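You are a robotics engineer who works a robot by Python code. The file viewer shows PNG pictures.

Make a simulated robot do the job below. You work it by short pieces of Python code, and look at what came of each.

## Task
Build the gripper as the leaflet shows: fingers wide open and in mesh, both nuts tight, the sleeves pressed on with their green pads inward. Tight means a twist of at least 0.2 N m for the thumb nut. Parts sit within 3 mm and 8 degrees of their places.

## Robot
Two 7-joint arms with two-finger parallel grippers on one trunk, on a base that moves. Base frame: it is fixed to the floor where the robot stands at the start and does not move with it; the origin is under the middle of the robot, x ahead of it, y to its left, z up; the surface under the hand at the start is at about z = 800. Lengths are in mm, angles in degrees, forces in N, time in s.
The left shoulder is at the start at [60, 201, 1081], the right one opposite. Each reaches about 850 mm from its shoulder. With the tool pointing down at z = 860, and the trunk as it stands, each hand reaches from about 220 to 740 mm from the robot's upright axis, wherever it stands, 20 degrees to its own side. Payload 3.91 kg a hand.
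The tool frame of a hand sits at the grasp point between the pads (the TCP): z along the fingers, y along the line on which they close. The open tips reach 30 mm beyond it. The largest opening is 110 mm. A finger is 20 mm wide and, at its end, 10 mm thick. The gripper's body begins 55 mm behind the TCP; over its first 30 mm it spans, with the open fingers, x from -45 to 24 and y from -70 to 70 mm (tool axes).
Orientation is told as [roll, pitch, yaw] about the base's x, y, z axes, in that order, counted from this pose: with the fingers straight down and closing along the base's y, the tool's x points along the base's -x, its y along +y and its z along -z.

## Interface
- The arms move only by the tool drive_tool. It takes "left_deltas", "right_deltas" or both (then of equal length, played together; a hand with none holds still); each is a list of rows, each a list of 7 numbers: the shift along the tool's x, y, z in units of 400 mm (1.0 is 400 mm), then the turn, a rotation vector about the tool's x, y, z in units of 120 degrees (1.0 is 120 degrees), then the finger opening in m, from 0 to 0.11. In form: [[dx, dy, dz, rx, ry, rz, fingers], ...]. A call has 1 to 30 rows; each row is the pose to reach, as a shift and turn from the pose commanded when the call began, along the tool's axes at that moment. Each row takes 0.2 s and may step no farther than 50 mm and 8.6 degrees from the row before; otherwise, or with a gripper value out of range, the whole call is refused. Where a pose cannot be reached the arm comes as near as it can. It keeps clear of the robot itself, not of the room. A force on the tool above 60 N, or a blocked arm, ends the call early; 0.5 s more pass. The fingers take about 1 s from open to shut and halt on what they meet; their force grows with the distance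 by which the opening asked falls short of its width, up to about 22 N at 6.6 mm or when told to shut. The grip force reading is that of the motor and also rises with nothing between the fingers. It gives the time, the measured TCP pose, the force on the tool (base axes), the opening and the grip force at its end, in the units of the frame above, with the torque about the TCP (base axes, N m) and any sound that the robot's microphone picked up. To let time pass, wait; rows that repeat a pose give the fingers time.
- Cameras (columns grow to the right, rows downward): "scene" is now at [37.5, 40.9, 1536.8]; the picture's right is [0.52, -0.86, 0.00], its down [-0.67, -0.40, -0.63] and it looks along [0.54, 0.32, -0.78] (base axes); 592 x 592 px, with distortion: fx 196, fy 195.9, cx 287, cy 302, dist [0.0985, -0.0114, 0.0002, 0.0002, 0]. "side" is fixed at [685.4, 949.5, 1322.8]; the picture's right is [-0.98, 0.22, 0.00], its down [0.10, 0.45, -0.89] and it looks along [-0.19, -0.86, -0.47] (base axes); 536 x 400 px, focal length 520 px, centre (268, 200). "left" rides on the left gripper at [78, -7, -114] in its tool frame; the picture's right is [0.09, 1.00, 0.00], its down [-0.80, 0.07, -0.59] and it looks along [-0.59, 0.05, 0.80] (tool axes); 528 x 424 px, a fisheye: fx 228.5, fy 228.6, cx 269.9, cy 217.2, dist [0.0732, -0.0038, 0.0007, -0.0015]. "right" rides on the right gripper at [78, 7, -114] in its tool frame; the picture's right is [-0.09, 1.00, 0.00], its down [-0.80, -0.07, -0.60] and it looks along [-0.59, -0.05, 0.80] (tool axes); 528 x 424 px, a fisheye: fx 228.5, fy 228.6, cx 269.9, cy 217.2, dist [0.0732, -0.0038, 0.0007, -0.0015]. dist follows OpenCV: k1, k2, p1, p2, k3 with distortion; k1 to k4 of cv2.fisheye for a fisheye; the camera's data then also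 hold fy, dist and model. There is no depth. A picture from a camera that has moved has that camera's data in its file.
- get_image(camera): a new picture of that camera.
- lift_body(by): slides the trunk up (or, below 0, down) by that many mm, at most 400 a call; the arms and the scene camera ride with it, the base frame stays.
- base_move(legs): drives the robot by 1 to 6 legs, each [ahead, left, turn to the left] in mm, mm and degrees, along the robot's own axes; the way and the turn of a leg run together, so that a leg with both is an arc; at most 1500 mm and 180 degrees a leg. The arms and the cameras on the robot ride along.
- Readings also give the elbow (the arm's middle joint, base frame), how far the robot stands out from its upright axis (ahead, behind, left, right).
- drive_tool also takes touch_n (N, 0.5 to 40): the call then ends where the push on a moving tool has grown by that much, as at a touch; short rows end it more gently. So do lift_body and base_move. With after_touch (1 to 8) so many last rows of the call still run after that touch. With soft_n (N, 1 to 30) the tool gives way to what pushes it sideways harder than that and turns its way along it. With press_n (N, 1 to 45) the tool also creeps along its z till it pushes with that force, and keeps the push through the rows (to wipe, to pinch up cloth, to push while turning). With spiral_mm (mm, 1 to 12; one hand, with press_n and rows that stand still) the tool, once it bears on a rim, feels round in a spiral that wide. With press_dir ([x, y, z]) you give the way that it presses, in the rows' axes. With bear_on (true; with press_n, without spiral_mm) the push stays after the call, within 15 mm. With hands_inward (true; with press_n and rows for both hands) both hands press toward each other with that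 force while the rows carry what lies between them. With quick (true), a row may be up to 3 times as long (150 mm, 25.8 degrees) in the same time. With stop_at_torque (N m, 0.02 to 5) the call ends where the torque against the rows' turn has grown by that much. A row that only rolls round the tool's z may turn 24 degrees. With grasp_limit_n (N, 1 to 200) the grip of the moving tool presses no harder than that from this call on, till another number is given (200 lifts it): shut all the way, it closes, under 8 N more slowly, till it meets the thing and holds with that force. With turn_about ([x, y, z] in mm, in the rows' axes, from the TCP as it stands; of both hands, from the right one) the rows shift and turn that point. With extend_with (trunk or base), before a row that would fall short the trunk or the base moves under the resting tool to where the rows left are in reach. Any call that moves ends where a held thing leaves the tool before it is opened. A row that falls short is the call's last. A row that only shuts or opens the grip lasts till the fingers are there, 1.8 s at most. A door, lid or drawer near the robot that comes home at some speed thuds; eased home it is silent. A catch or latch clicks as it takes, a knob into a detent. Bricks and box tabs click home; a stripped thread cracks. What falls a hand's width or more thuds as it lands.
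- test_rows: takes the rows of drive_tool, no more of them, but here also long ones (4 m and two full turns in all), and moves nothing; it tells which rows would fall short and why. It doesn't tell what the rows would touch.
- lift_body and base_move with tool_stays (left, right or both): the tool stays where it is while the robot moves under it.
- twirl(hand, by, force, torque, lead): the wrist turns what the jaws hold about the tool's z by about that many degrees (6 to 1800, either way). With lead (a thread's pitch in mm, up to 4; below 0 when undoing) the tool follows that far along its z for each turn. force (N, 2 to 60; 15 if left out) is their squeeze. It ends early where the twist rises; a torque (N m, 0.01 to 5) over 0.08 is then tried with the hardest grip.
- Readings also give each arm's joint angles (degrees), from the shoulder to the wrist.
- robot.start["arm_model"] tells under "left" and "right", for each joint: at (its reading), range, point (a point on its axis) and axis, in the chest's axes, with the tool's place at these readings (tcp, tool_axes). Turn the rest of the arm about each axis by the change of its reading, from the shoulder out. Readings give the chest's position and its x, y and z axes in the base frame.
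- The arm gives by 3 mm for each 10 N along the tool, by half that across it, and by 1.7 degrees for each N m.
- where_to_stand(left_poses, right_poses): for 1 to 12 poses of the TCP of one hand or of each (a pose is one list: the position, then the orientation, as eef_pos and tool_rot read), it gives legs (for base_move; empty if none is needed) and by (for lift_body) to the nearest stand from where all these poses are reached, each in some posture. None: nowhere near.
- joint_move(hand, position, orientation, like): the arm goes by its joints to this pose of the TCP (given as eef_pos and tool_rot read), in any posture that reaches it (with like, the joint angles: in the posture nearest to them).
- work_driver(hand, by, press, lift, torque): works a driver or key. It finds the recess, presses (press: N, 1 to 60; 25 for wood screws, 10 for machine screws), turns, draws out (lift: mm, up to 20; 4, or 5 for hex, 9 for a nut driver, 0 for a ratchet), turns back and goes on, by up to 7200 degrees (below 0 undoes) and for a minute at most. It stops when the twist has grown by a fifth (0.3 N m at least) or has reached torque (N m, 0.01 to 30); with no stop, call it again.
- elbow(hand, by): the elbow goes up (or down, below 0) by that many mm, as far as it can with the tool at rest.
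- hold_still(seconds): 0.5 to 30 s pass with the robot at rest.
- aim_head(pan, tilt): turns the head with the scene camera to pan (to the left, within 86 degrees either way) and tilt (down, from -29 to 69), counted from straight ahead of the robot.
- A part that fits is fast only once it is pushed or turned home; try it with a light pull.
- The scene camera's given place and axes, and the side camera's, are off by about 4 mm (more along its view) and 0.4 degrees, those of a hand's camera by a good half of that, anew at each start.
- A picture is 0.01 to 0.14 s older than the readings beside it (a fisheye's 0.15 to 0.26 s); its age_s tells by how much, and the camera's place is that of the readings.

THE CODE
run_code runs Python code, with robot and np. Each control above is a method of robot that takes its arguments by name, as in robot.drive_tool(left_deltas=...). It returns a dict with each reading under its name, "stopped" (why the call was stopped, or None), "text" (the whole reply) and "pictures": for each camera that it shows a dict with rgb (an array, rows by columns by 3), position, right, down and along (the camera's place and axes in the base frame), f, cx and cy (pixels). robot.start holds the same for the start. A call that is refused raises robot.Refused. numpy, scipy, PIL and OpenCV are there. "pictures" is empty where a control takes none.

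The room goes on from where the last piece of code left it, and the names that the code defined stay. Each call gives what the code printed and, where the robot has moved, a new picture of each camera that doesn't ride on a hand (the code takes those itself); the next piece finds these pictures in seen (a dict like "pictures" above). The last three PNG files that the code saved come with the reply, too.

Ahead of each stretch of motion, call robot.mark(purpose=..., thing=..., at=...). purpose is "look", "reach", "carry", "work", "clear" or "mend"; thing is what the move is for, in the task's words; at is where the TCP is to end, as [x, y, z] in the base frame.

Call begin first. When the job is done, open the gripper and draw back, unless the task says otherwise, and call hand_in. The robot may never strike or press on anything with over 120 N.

Request:
begin()

```text
The code runs in /workdir/runs/start0.
t: 0.0
left_eef_pos: [299.6, 401.3, 1168.2]
left_tool_rot: [0.0, 0.0, 0.0]
left_wrist_force: [0.5, 0.0, 0.0]
left_torque: [0.01, 0.0, -0.01]
left_gripper_width: 110.0
left_finger_force: 0.0
left_joint angles: [17.9, -9.9, -1.6, 98.0, -19.2, 85.2, -19.0]
left_elbow: [5.4, 299.0, 1399.7]
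right_eef_pos: [374.6, 46.2, 1093.8]
right_tool_rot: [-0.1, 0.1, 0.0]
right_wrist_force: [0.3, -0.2, 0.6]
right_torque: [-0.01, -0.01, 0.02]
right_gripper_width: 109.9
right_finger_force: 0.1
right_joint angles: [-27.7, 33.1, 23.6, 91.5, -26.4, 75.6, 60.3]
right_elbow: [223.0, -219.8, 1374.5]
trunk travel left (down, up): [-525.0, 65.0]
robot x, y, heading: [-1.5, -0.8, -0.1]
stands out: [426.0, 287.0, 471.0, 295.0]
chest position: [2.8, 0.4, 1080.2]
chest axes: [[1.0, 0.0, -0.0012], [0.0, 1.0, -0.0009], [0.0012, 0.0009, 1.0]]
head pan, tilt: [31.1, 51.2]
at 0 s; pictures: scene, side
```

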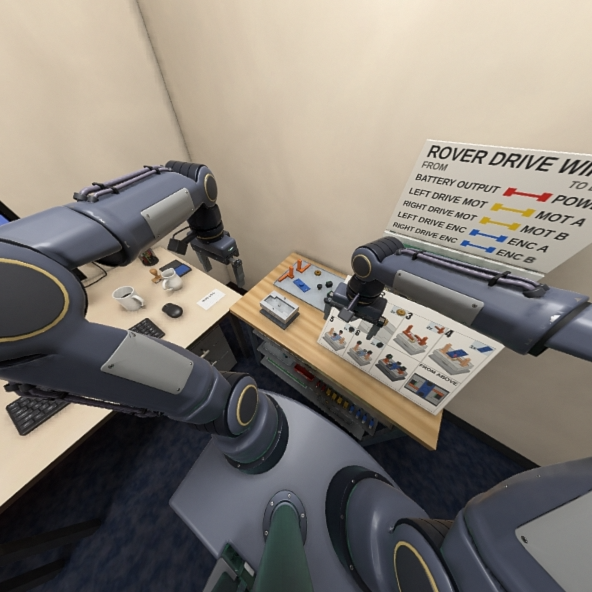

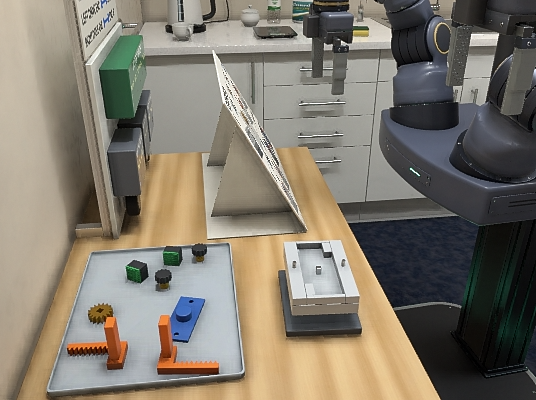

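```python
from PIL import Image
import cv2, json
def save(img,name,scale=1,crop=None):
    a=img
    if crop: a=a[crop[1]:crop[3],crop[0]:crop[2]]
    im=Image.fromarray(np.ascontiguousarray(a))
    if scale!=1: im=im.resize((int(im.width*scale),int(im.height*scale)),Image.LANCZOS)
    im.save(name)
print(robot.start.keys())
P={}
for c in ['scene','side','left','right']:
    r=robot.get_image(camera=c)
    P[c]=r['pictures'][c]
    print(c,{k:v for k,v in P[c].items() if k!='rgb'})
save(P['scene']['rgb'],'a.png',4,(240,230,520,450))
save(P['left']['rgb'],'b.png',2)
save(P['right']['rgb'],'c.png',2)
print(robot.start['arm_model'])
```

```text
dict_keys(['stopped', 'text', 't', 'left_eef_pos', 'left_tool_rot', 'left_wrist_force', 'left_torque', 'left_gripper_width', 'left_finger_force', 'left_joint angles', 'left_elbow', 'right_eef_pos', 'right_tool_rot', 'right_wrist_force', 'right_torque', 'right_gripper_width', 'right_finger_force', 'right_joint angles', 'right_elbow', 'trunk travel left (down, up)', 'robot x, y, heading', 'stands out', 'chest position', 'chest axes', 'head pan, tilt', 'pictures', 'arm_model'])
scene {'position': array([  37.5,   40.9, 1536.8]), 'right': array([ 5.158e-01, -8.567e-01,  1.000e-04]), 'down': array([-0.6683, -0.4024, -0.6257]), 'along': array([ 0.5361,  0.3226, -0.7801]), 'f': 196.0, 'cx': 287.0, 'cy': 302.0, 'fy': 195.9, 'dist': array([ 0.0985, -0.0114,  0.0002,  0.0002,  0.    ]), 'model': 'radial', 'age_s': 0.073}
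side {'position': array([ 685.4,  949.5, 1322.8]), 'right': array([-0.9759,  0.2184,  0.    ]), 'down': array([ 0.1016,  0.4537, -0.8853]), 'along': array([-0.1934, -0.8639, -0.465 ]), 'f': 519.5, 'cx': 268.0, 'cy': 200.0, 'age_s': 0.096}
left {'position': array([ 222. ,  395.1, 1282.1]), 'right': array([-0.0887,  0.996 , -0.0025]), 'down': array([0.8017, 0.0728, 0.5933]), 'along': array([ 0.5911,  0.0505, -0.805 ]), 'f': 228.5, 'cx': 269.9, 'cy': 217.2, 'fy': 228.6, 'dist': array([ 0.0732, -0.0038,  0.0007, -0.0015]), 'model': 'fisheye', 'age_s': 0.242}
right {'position': array([ 297.2,   52.2, 1207.1]), 'right': array([8.820e-02, 9.961e-01, 2.000e-04]), 'down': array([ 0.8019, -0.0712,  0.5932]), 'along': array([ 0.5909, -0.0521, -0.8051]), 'f': 228.5, 'cx': 269.9, 'cy': 217.2, 'fy': 228.6, 'dist': array([ 0.0732, -0.0038,  0.0007, -0.0015]), 'model': 'fisheye', 'age_s': 0.219}
{'left': {'at': [17.86, -9.87, -1.62, 97.95, -19.21, 85.25, -18.99], 'range': [[-129.0, 129.0], [-84.0, 118.0], [-147.0, 147.0], [2.0, 152.0], [-164.0, 164.0], [-115.0, 115.0], [-172.0, 172.0]], 'point': [[58.9, 145.4, -150.8], [58.7, 200.5, 0.5], [42.1, 229.6, 96.1], [3.2, 297.7, 319.4], [97.3, 330.1, 311.3], [297.2, 398.9, 294.0], [297.3, 399.0, 224.0]], 'axis': [[-0.0011, 0.3421, 0.9397], [-0.3063, 0.8944, -0.326], [0.1643, -0.2876, -0.9436], [-0.3327, 0.8843, -0.3275], [-0.9424, -0.3244, 0.0814], [-0.3254, 0.9456, 0.0005], [-0.0012, -0.0009, 1.0]], 'slides': [False, False, False, False, False, False, False], 'tcp': [297.5, 399.1, 89.0], 'tool_axes': [[-1.0, 0.0, -0.0012], [0.0, 1.0, 0.0009], [0.0012, 0.0009, -1.0]]}, 'right': {'at': [-27.69, 33.08, 23.62, 91.45, -26.36, 75.62, 60.25], 'range': [[-129.0, 129.0], [-84.0, 118.0], [-147.0, 147.0], [2.0, 152.0], [-164.0, 164.0], [-115.0, 115.0],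 [-172.0, 172.0]], 'point': [[58.9, -147.0, -151.0], [58.7, -202.3, 0.1], [107.6, -207.4, 88.8], [221.7, -219.2, 295.7], [269.8, -135.2, 271.1], [372.0, 43.2, 218.8], [372.1, 43.3, 148.8]], 'axis': [[0.0011, 0.3437, -0.9391], [-0.465, 0.8315, 0.3038], [0.4823, -0.0498, 0.8746], [-0.7235, 0.5403, 0.4297], [0.4816, 0.841, -0.2466], [-0.8679, 0.4968, -0.0006], [0.0014, 0.0012, -1.0]], 'slides': [False, False, False, False, False, False, False], 'tcp': [372.3, 43.5, 13.8], 'tool_axes': [[-1.0, 0.0007, -0.0014], [0.0007, 1.0, 0.0012], [0.0014, 0.0012, -1.0]]}}
at 0 s; pictures: a.png, b.png, c.png
```

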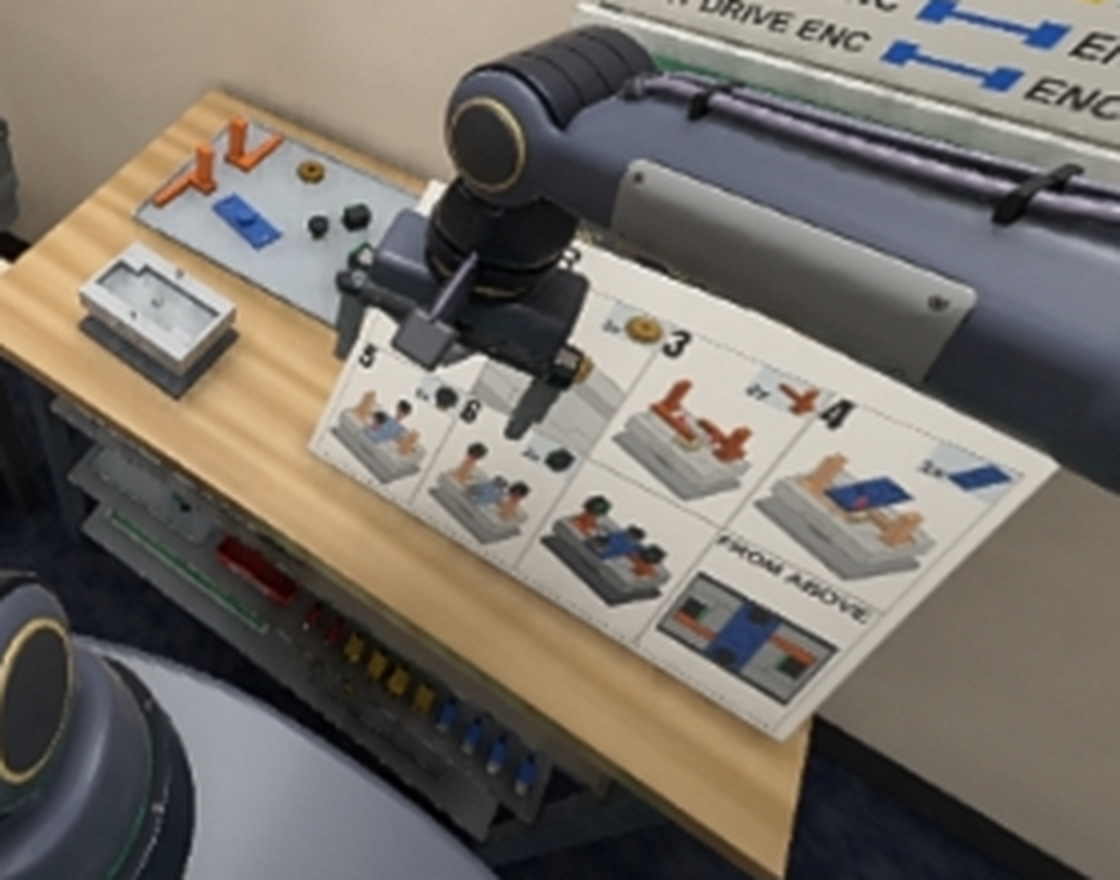

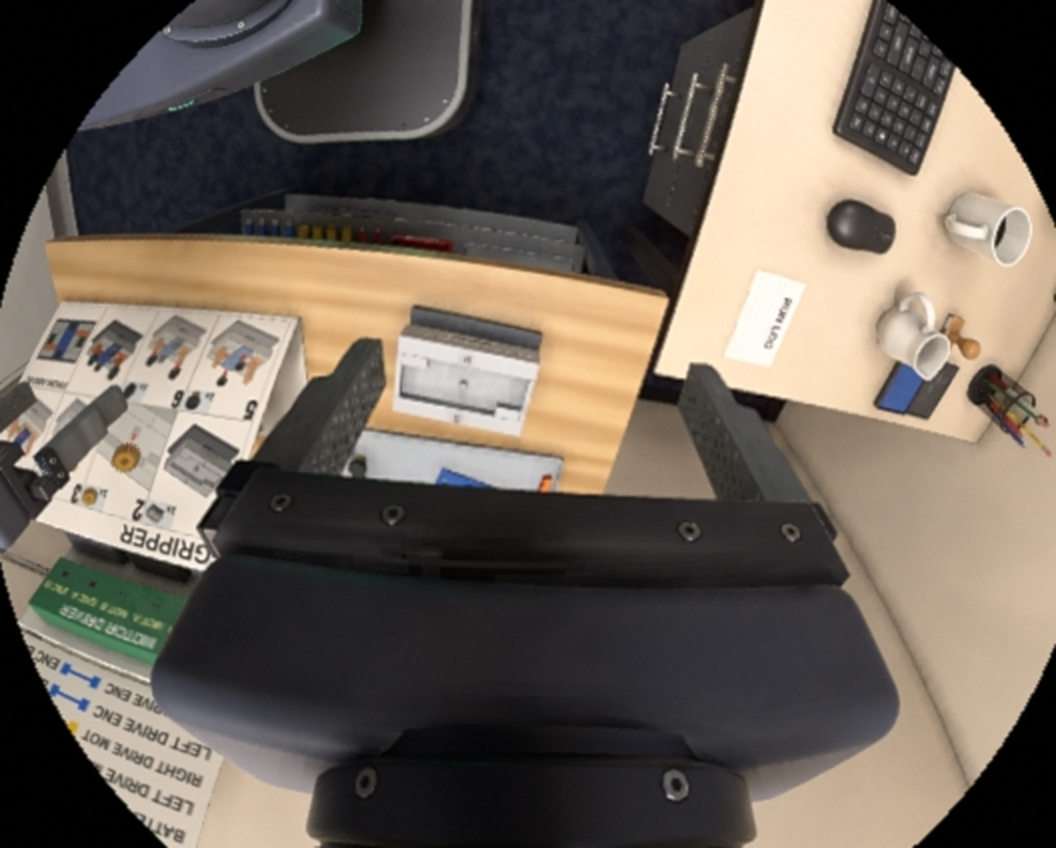

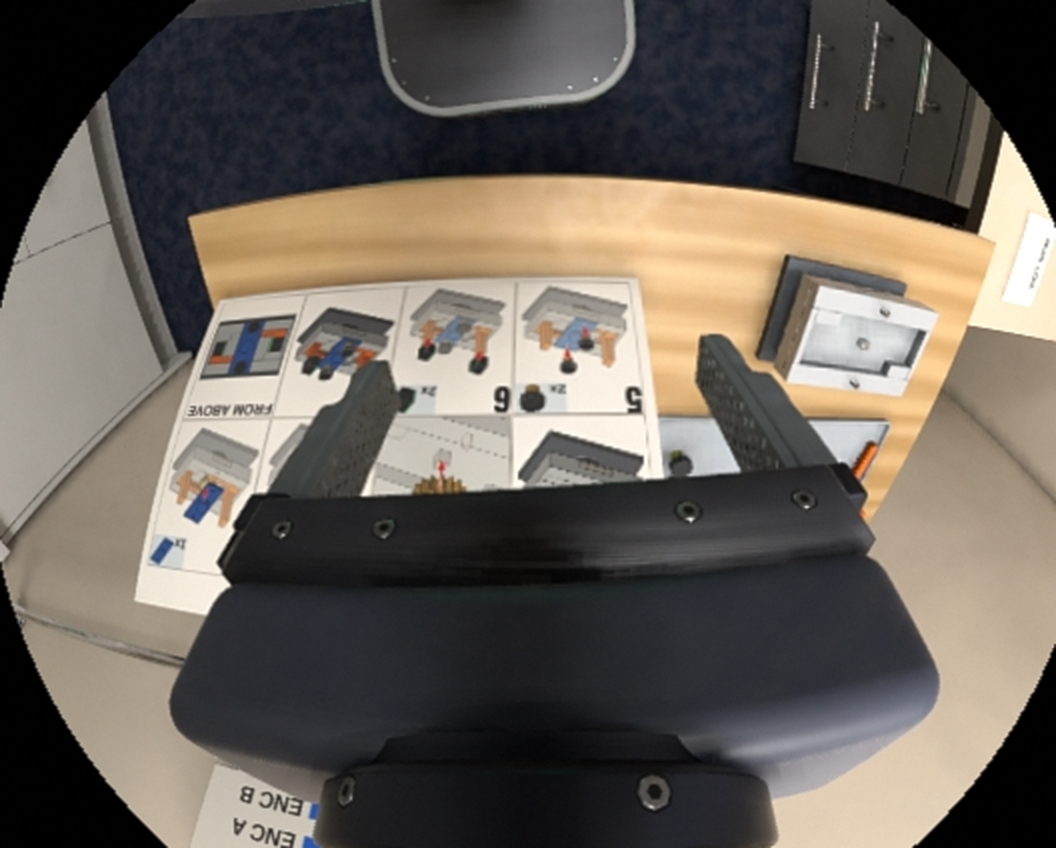

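```python
save(P['side']['rgb'],'a.png',4,(40,220,380,400))
save(np.rot90(P['right']['rgb'][120:320,60:340],2),'b.png',4)
save(np.rot90(P['left']['rgb'][140:300,0:290],2),'c.png',4)
```

```text
at 0 s; pictures: a.png, b.png, c.png
```

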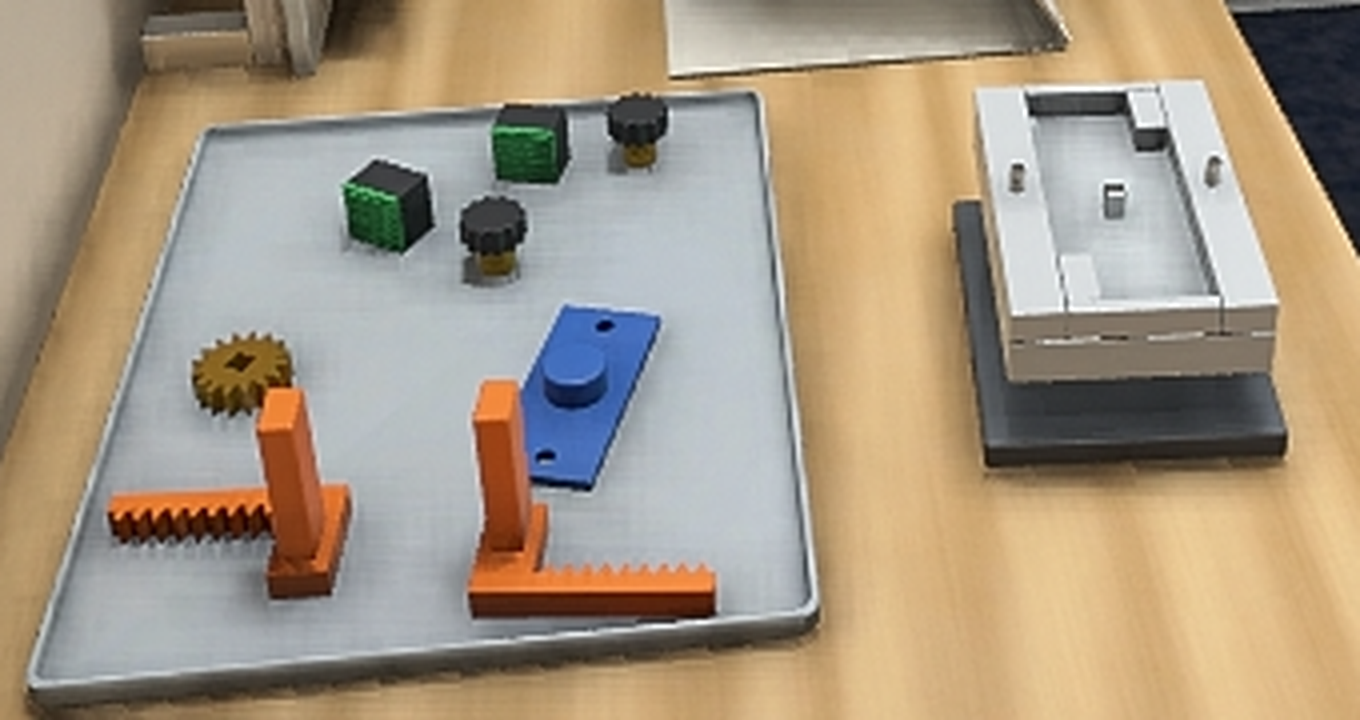

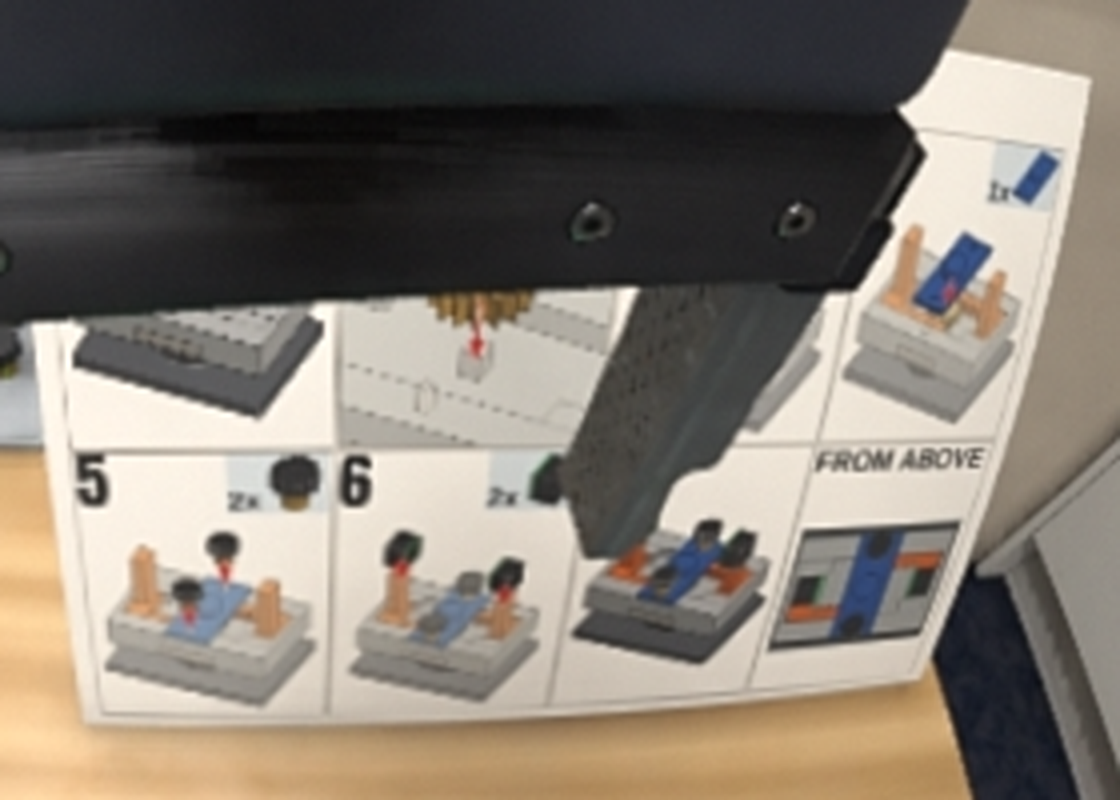

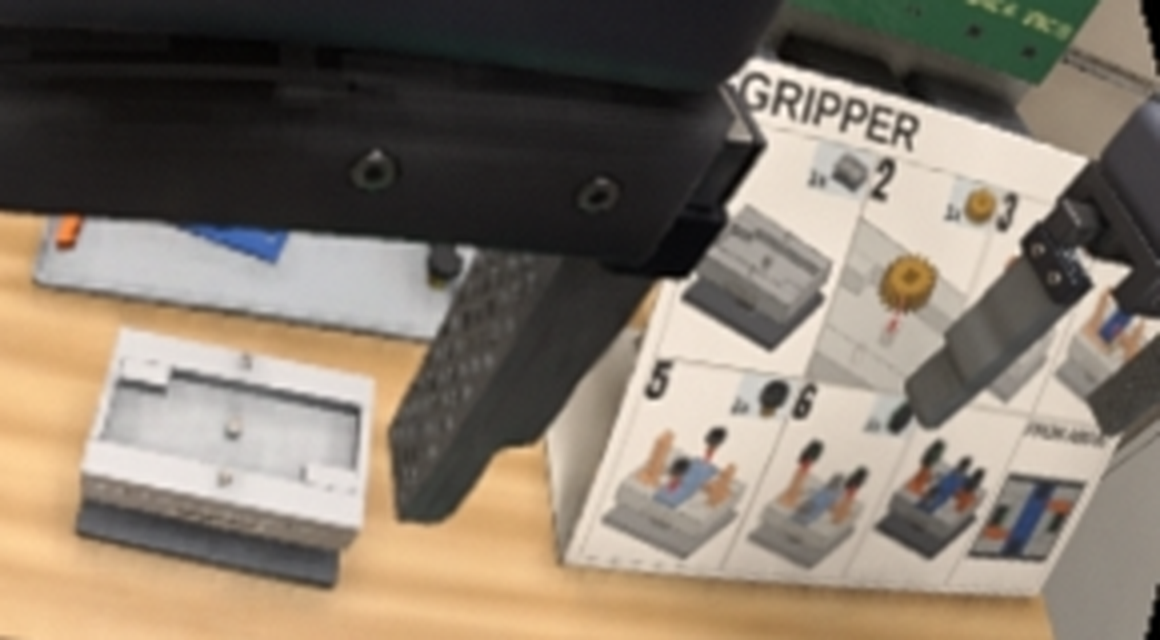

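```python
from scipy.spatial.transform import Rotation as Rot
from scipy.optimize import least_squares
def Rcam(c): 
    R=np.array([c['right'],c['down'],c['along']],float)
    u,s,vt=np.linalg.svd(R); return u@vt
def proj(c,X):
    X=np.asarray(X,float); sh=X.shape[:-1]
    p=(X.reshape(-1,3)-np.array(c['position']))@Rcam(c).T
    fx=c['f']; fy=c.get('fy',fx); m=c.get('model')
    if m=='fisheye':
        r=np.hypot(p[:,0],p[:,1]); th=np.arctan2(r,p[:,2]); k=c['dist']
        td=th*(1+k[0]*th**2+k[1]*th**4+k[2]*th**6+k[3]*th**8)
        s=td/np.maximum(r,1e-9); x=p[:,0]*s; y=p[:,1]*s
    else:
        x=p[:,0]/p[:,2]; y=p[:,1]/p[:,2]
        if m=='radial':
            k1,k2,p1,p2,k3=c['dist']; r2=x*x+y*y; g=1+k1*r2+k2*r2**2+k3*r2**3
            x,y=x*g+2*p1*x*y+p2*(r2+2*x*x), y*g+p1*(r2+2*y*y)+2*p2*x*y
    return np.stack([fx*x+c['cx'],fy*y+c['cy']],-1).reshape(sh+(2,))
def ray(c,uv):
    uv=np.asarray(uv,float).reshape(-1,2); fx=c['f']; fy=c.get('fy',fx); m=c.get('model')
    x=(uv[:,0]-c['cx'])/fx; y=(uv[:,1]-c['cy'])/fy
    if m=='fisheye':
        td=np.hypot(x,y); th=td.copy(); k=c['dist']
        for i in range(30): th=td/(1+k[0]*th**2+k[1]*th**4+k[2]*th**6+k[3]*th**8)
        s=np.sin(th)/np.maximum(td,1e-9); d=np.stack([x*s,y*s,np.cos(th)],-1)
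    else:
        if m=='radial':
            K=np.array([[fx,0,c['cx']],[0,fy,c['cy']],[0,0,1]])
            q=cv2.undistortPoints(uv.reshape(-1,1,2),K,np.array(c['dist'])).reshape(-1,2); x,y=q[:,0],q[:,1]
        d=np.stack([x,y,np.ones_like(x)],-1); d/=np.linalg.norm(d,axis=1)[:,None]
    return d@Rcam(c)
def onz(c,uv,z):
    d=ray(c,uv); o=np.array(c['position']); t=(z-o[2])/d[:,2]
    return np.squeeze(o+d*t[:,None])
def tri(obs):
    A=np.zeros((3,3)); b=np.zeros(3)
    for c,uv in obs:
        d=ray(c,uv)[0]; M=np.eye(3)-np.outer(d,d); A+=M; b+=M@np.array(c['position'])
    X=np.linalg.solve(A,b)
    return X,[np.round(proj(c,X)-np.array(uv),2) for c,uv in obs]
def ortho(c,z,x0,x1,y0,y1,s=4,grid=10,name=None):
    # picture up = +x, picture left = +y
    xs=x1-(np.arange(int((x1-x0)*s))+.5)/s; ys=y1-(np.arange(int((y1-y0)*s))+.5)/s
    G=np.stack(np.broadcast_arrays(xs[:,None],ys[None,:],np.full((1,1),float(z))),-1)
    uv=proj(c,G).astype(np.float32)
    im=cv2.remap(np.ascontiguousarray(c['rgb']),uv[...,0],uv[...,1],cv2.INTER_CUBIC)
    if grid:
        for x in np.arange(np.ceil(x0/grid)*grid,x1,grid):
            r=int((x1-x)*s); cv2.line(im,(0,r),(8,r),(255,0,0),1); cv2.putText(im,str(int(x)),(10,r+4),0,0.4,(255,0,0),1)
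        for y in np.arange(np.ceil(y0/grid)*grid,y1,grid):
            q=int((y1-y)*s); cv2.line(im,(q,0),(q,8),(255,0,0),1); cv2.putText(im,str(int(y)),(q-12,20),0,0.4,(255,0,0),1)
    if name: Image.fromarray(im).save(name)
    return im
S=lambda u,v:(40+(u+.5)/4-.5,220+(v+.5)/4-.5)
SC=lambda u,v:(240+(u+.5)/4-.5,230+(v+.5)/4-.5)
LF=lambda u,v:((u+.5)/2-.5,(v+.5)/2-.5)
print('shaft',tri([(P['side'],S(1114,187)),(P['left'],LF(463,383)),(P['right'],LF(862,343))]))
print('studs',tri([(P['side'],S(1216,160)),(P['left'],LF(467,358)),(P['right'],LF(886,311))]))
print('studs',tri([(P['side'],S(1018,165)),(P['left'],LF(458,418)),(P['right'],LF(854,383))]))
print('corner',tri([(P['side'],S(1203,82)),(P['left'],LF(402,335)),(P['right'],LF(819,286))]))
print('corner',tri([(P['side'],S(976,89)),(P['left'],LF(394,410)),(P['right'],LF(787,383))]))
print('corner',tri([(P['side'],S(1277,302)),(P['left'],LF(538,361)),(P['right'],LF(938,308))]))
print('corner',tri([(P['side'],S(1008,314)),(P['left'],LF(522,435)),(P['right'],LF(904,395))]))
ortho(P['side'],803,380,780,150,560,3,20,'a.png');
ortho(P['scene'],803,380,780,150,560,3,20,'b.png');
```

```text
shaft (array([468.14386707, 333.3493332 , 867.53492176]), [array([1.05, 0.65]), array([-0.41,  0.72]), array([-0.17, -0.01])])
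studs (array([431.18392938, 340.17269409, 879.89475197]), [array([0.81, 0.07]), array([0.04, 0.47]), array([-0.44,  0.06])])
studs (array([504.736509  , 328.63135529, 879.13027654]), [array([1.06, 1.07]), array([-0.71,  0.45]), array([0.13, 0.38])])
corner (array([413.22311764, 272.58148525, 870.50634518]), [array([-0.22,  0.09]), array([-0.15, -0.21]), array([0.25, 0.08])])
corner (array([504.45700689, 258.05035124, 871.63559412]), [array([ 0.13, -0.36]), array([0.41, 0.18]), array([-0.41, -0.19])])
corner (array([432.85247029, 411.97425352, 869.59145319]), [array([ 1.72, -0.64]), array([0.73, 0.  ]), array([-1.31,  0.99])])
corner (array([526.75218216, 401.91820409, 871.88508021]), [array([ 2.02, -0.1 ]), array([0.57, 0.6 ]), array([-1.23,  0.51])])
at 0 s; pictures: a.png, b.png
```

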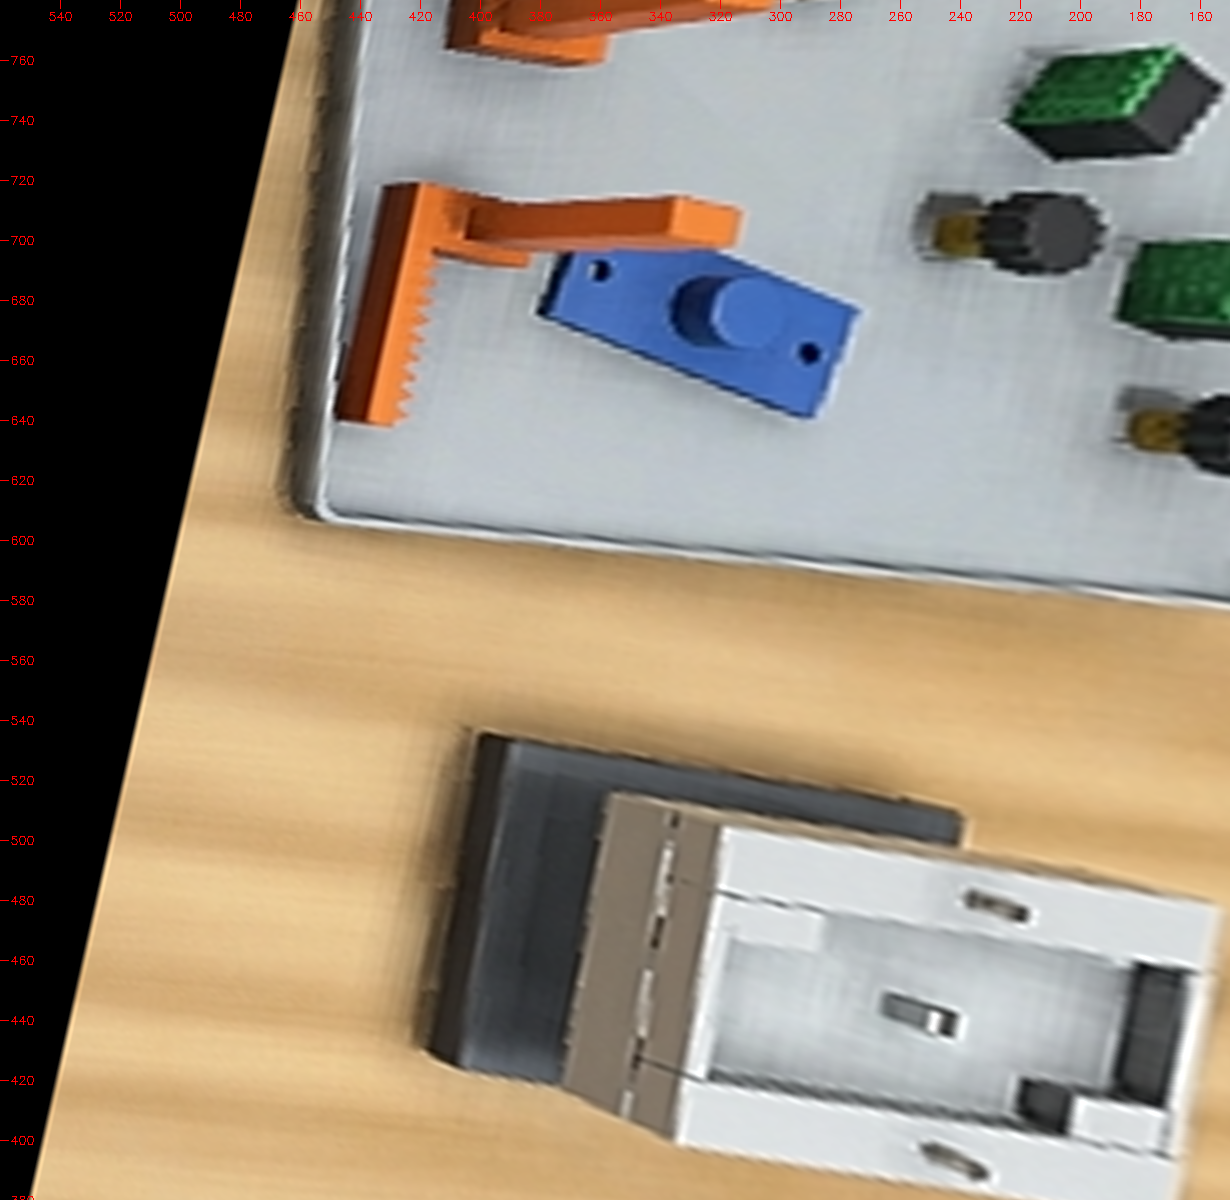

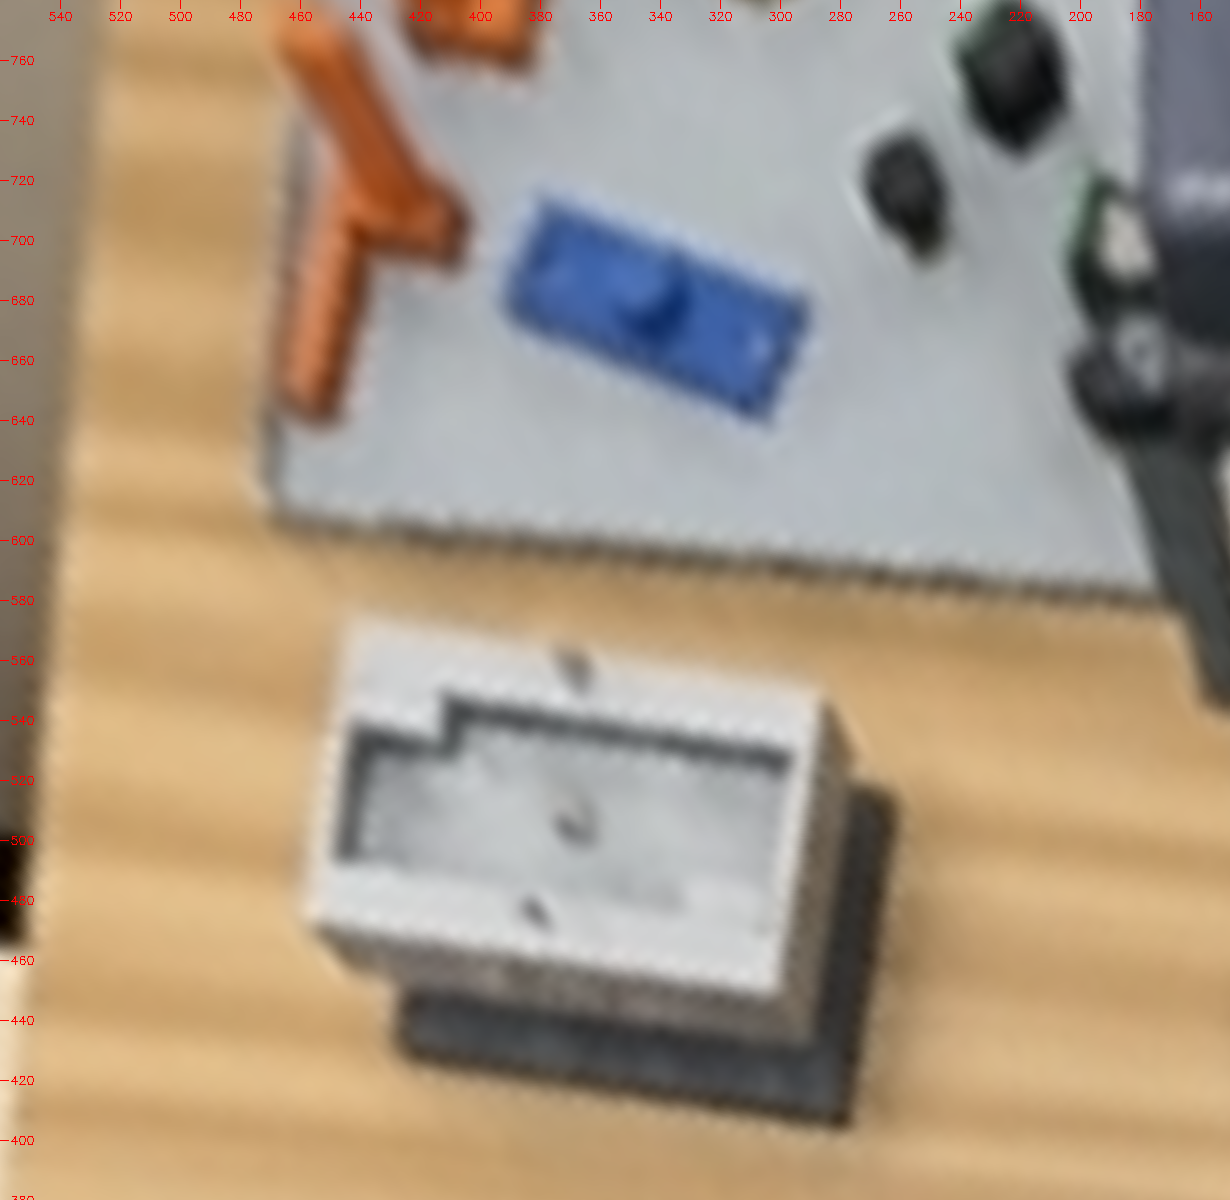

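```python
save(P['scene']['rgb'],'a.png',10,(225,245,345,335))
print('pinion',tri([(P['side'],S(240,362)),(P['scene'],SC(310,168))]))
print('post1',tri([(P['side'],S(497,398)),(P['scene'],SC(204,150))]))
print('post2',tri([(P['side'],S(282,408)),(P['scene'],SC(237,122))]))
print('knob',tri([(P['side'],S(575,362)),(P['scene'],SC(244,216))]))
print('nut',tri([(P['side'],S(493,214)),(P['scene'],SC(318,222))]))
print('sleeve',tri([(P['side'],S(388,178)),(P['scene'],SC(357,212))]))
print('tray corner',tri([(P['side'],S(815,610)),(P['scene'],SC(134,216)),(P['left'],LF(563,456)),(P['right'],LF(889,422))]))
print('base corner',tri([(P['side'],S(1286,432)),(P['left'],LF(541,319)),(P['right'],LF(906,280))]))
print('bench corner',tri([(P['scene'],(229.5,310)),(P['left'],LF(668,296)),(P['right'],LF(995,242))]))
print('bench corner R',tri([(P['scene'],(436,450)),(P['left'],LF(48,240)),(P['right'],LF(188,217))]))
print('leaflet BL',tri([(P['scene'],SC(309,447)),(P['left'],LF(299,317)),(P['right'],LF(638,278)),(P['side'],(306,230))]))
print('leaflet BR',tri([(P['scene'],SC(782,740)),(P['left'],LF(60,303)),(P['right'],LF(220,300))]))
print('leaflet TR',tri([(P['scene'],SC(1058,462)),(P['left'],LF(36,521)),(P['right'],LF(135,600))]))
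print('leaflet TL',tri([(P['scene'],SC(432,180)),(P['side'],(219,84))]))
for uv in [(420,112),(620,85),(520,105)]: print('base front', onz(P['right'],LF(*uv),250), onz(P['right'],LF(*uv),50))
```

```text
pinion (array([794.36126183, 306.59628701, 819.98151105]), [array([1.5 , 1.13]), array([ 0.36, -0.39])])
post1 (array([699.50136298, 414.66548539, 874.93868121]), [array([2.51, 1.69]), array([ 0.57, -0.53])])
post2 (array([767.00647423, 405.13173019, 875.71002888]), [array([2.17, 1.58]), array([ 0.46, -0.49])])
knob (array([671.9039761 , 337.98028702, 821.97687149]), [array([2.74, 1.79]), array([ 0.72, -0.63])])
nut (array([698.4554717 , 250.9264351 , 832.45467506]), [array([1.52, 1.11]), array([ 0.45, -0.43])])
sleeve (array([739.12499847, 216.83728542, 832.57027562]), [array([1.61, 1.24]), array([ 0.48, -0.49])])
tray corner (array([605.53711839, 461.05873919, 809.47112062]), [array([2.53, 0.54]), array([0.81, 0.15]), array([0.94, 1.37]), array([-0.12, -0.65])])
base corner (array([420.96313055, 413.4347789 , 809.01216007]), [array([ 4.11, -0.18]), array([0.47, 3.9 ]), array([-2.22, -1.82])])
bench corner (array([370.2694001 , 549.63904825, 802.21100232]), [array([ 0.46, -0.98]), array([ 0.44, -0.57]), array([-0.66, -1.6 ])])
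bench corner R (array([ 302.03635561, -300.09200388,  793.05512515]), [array([0.03, 0.01]), array([-0.12, -0.15]), array([0.23, 0.19])])
leaflet BL (array([424.9640599 , 129.2993429 , 807.86536199]), [array([0.52, 0.21]), array([0.78, 0.17]), array([0.14, 0.54]), array([ 1.02, -0.21])])
leaflet BR (array([ 389.66473888, -280.4163454 ,  815.6062849 ]), [array([-0.11, -0.83]), array([ 0.42, -0.96]), array([-0.92,  0.45])])
leaflet TR (array([ 602.31333439, -329.39264046, 1016.16824816]), [array([ 4.37, -7.69]), array([-13.14,  -9.87]), array([21.16, -1.04])])
leaflet TL (array([ 570.36601491,  114.30555303, 1085.20185229]), [array([ 2.93, -3.52]), array([6.33, 6.35])])
base front [ 220.47822158 -170.30355953  250.        ] [ 204.44608733 -216.79892251   50.        ]
base front [208.0688103  209.11855425 250.        ] [189.44354863 241.90897411  50.        ]
base front [234.05381191  19.9541109  250.        ] [220.85849521  13.21586221  50.        ]
at 0 s; pictures: a.png
```

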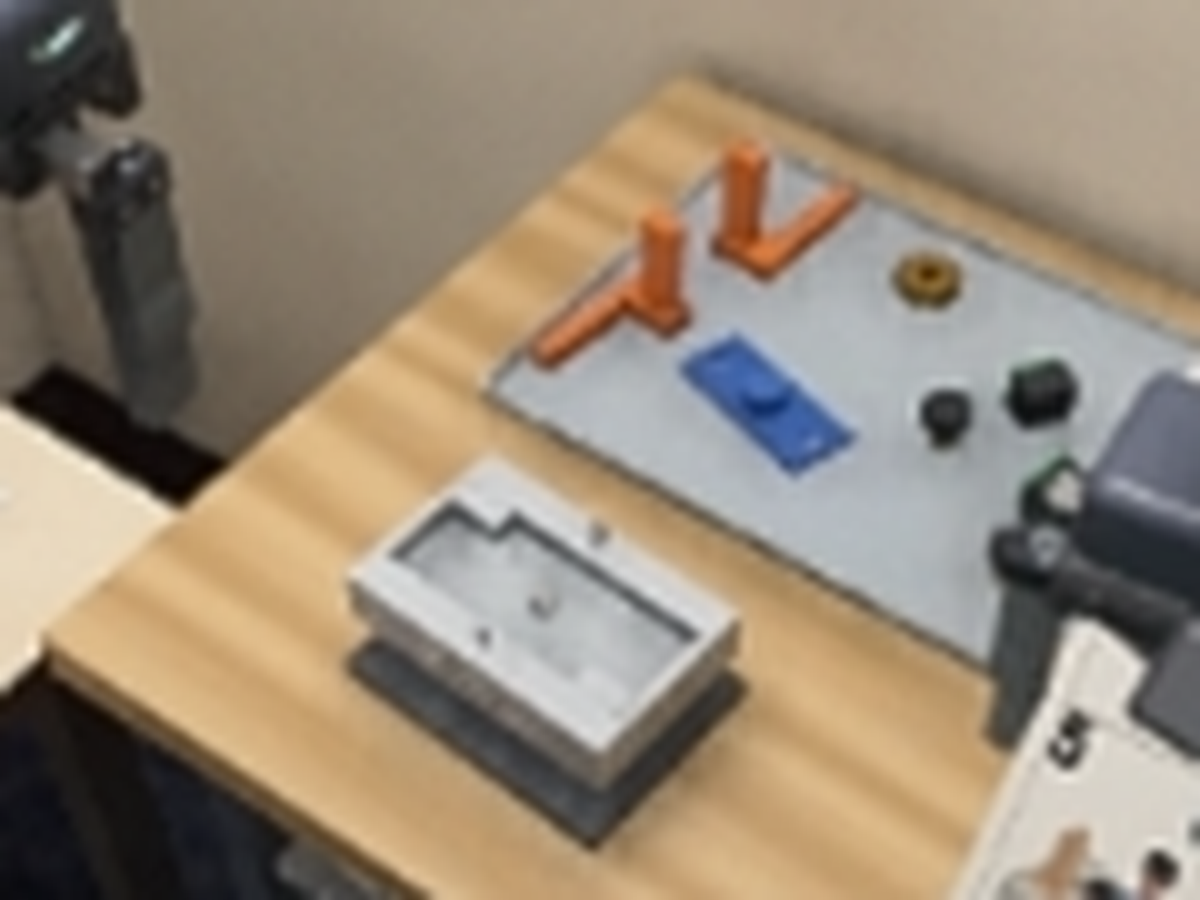

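```python
poses=[[794,307,830,0,0,0],[794,307,930,0,0,0],[767,405,860,0,0,0],[700,415,860,0,0,0],[468,334,880,0,0,0],[431,340,900,0,0,0],[739,217,830,0,0,0],[635,180,830,0,0,0]]
r=robot.where_to_stand(left_poses=poses); print(r['text'])
save(P['side']['rgb'],'a.png',2.5)
save(P['scene']['rgb'],'b.png',4,(150,280,460,592))
save(P['left']['rgb'],'c.png',4,(30,0,380,170))
```

```text
legs: [[75.0, 150.0, 0.0], [0.0, 0.0, -60.0]]
by: 0.0
at 0 s; pictures: scene, side, a.png, b.png, c.png
```

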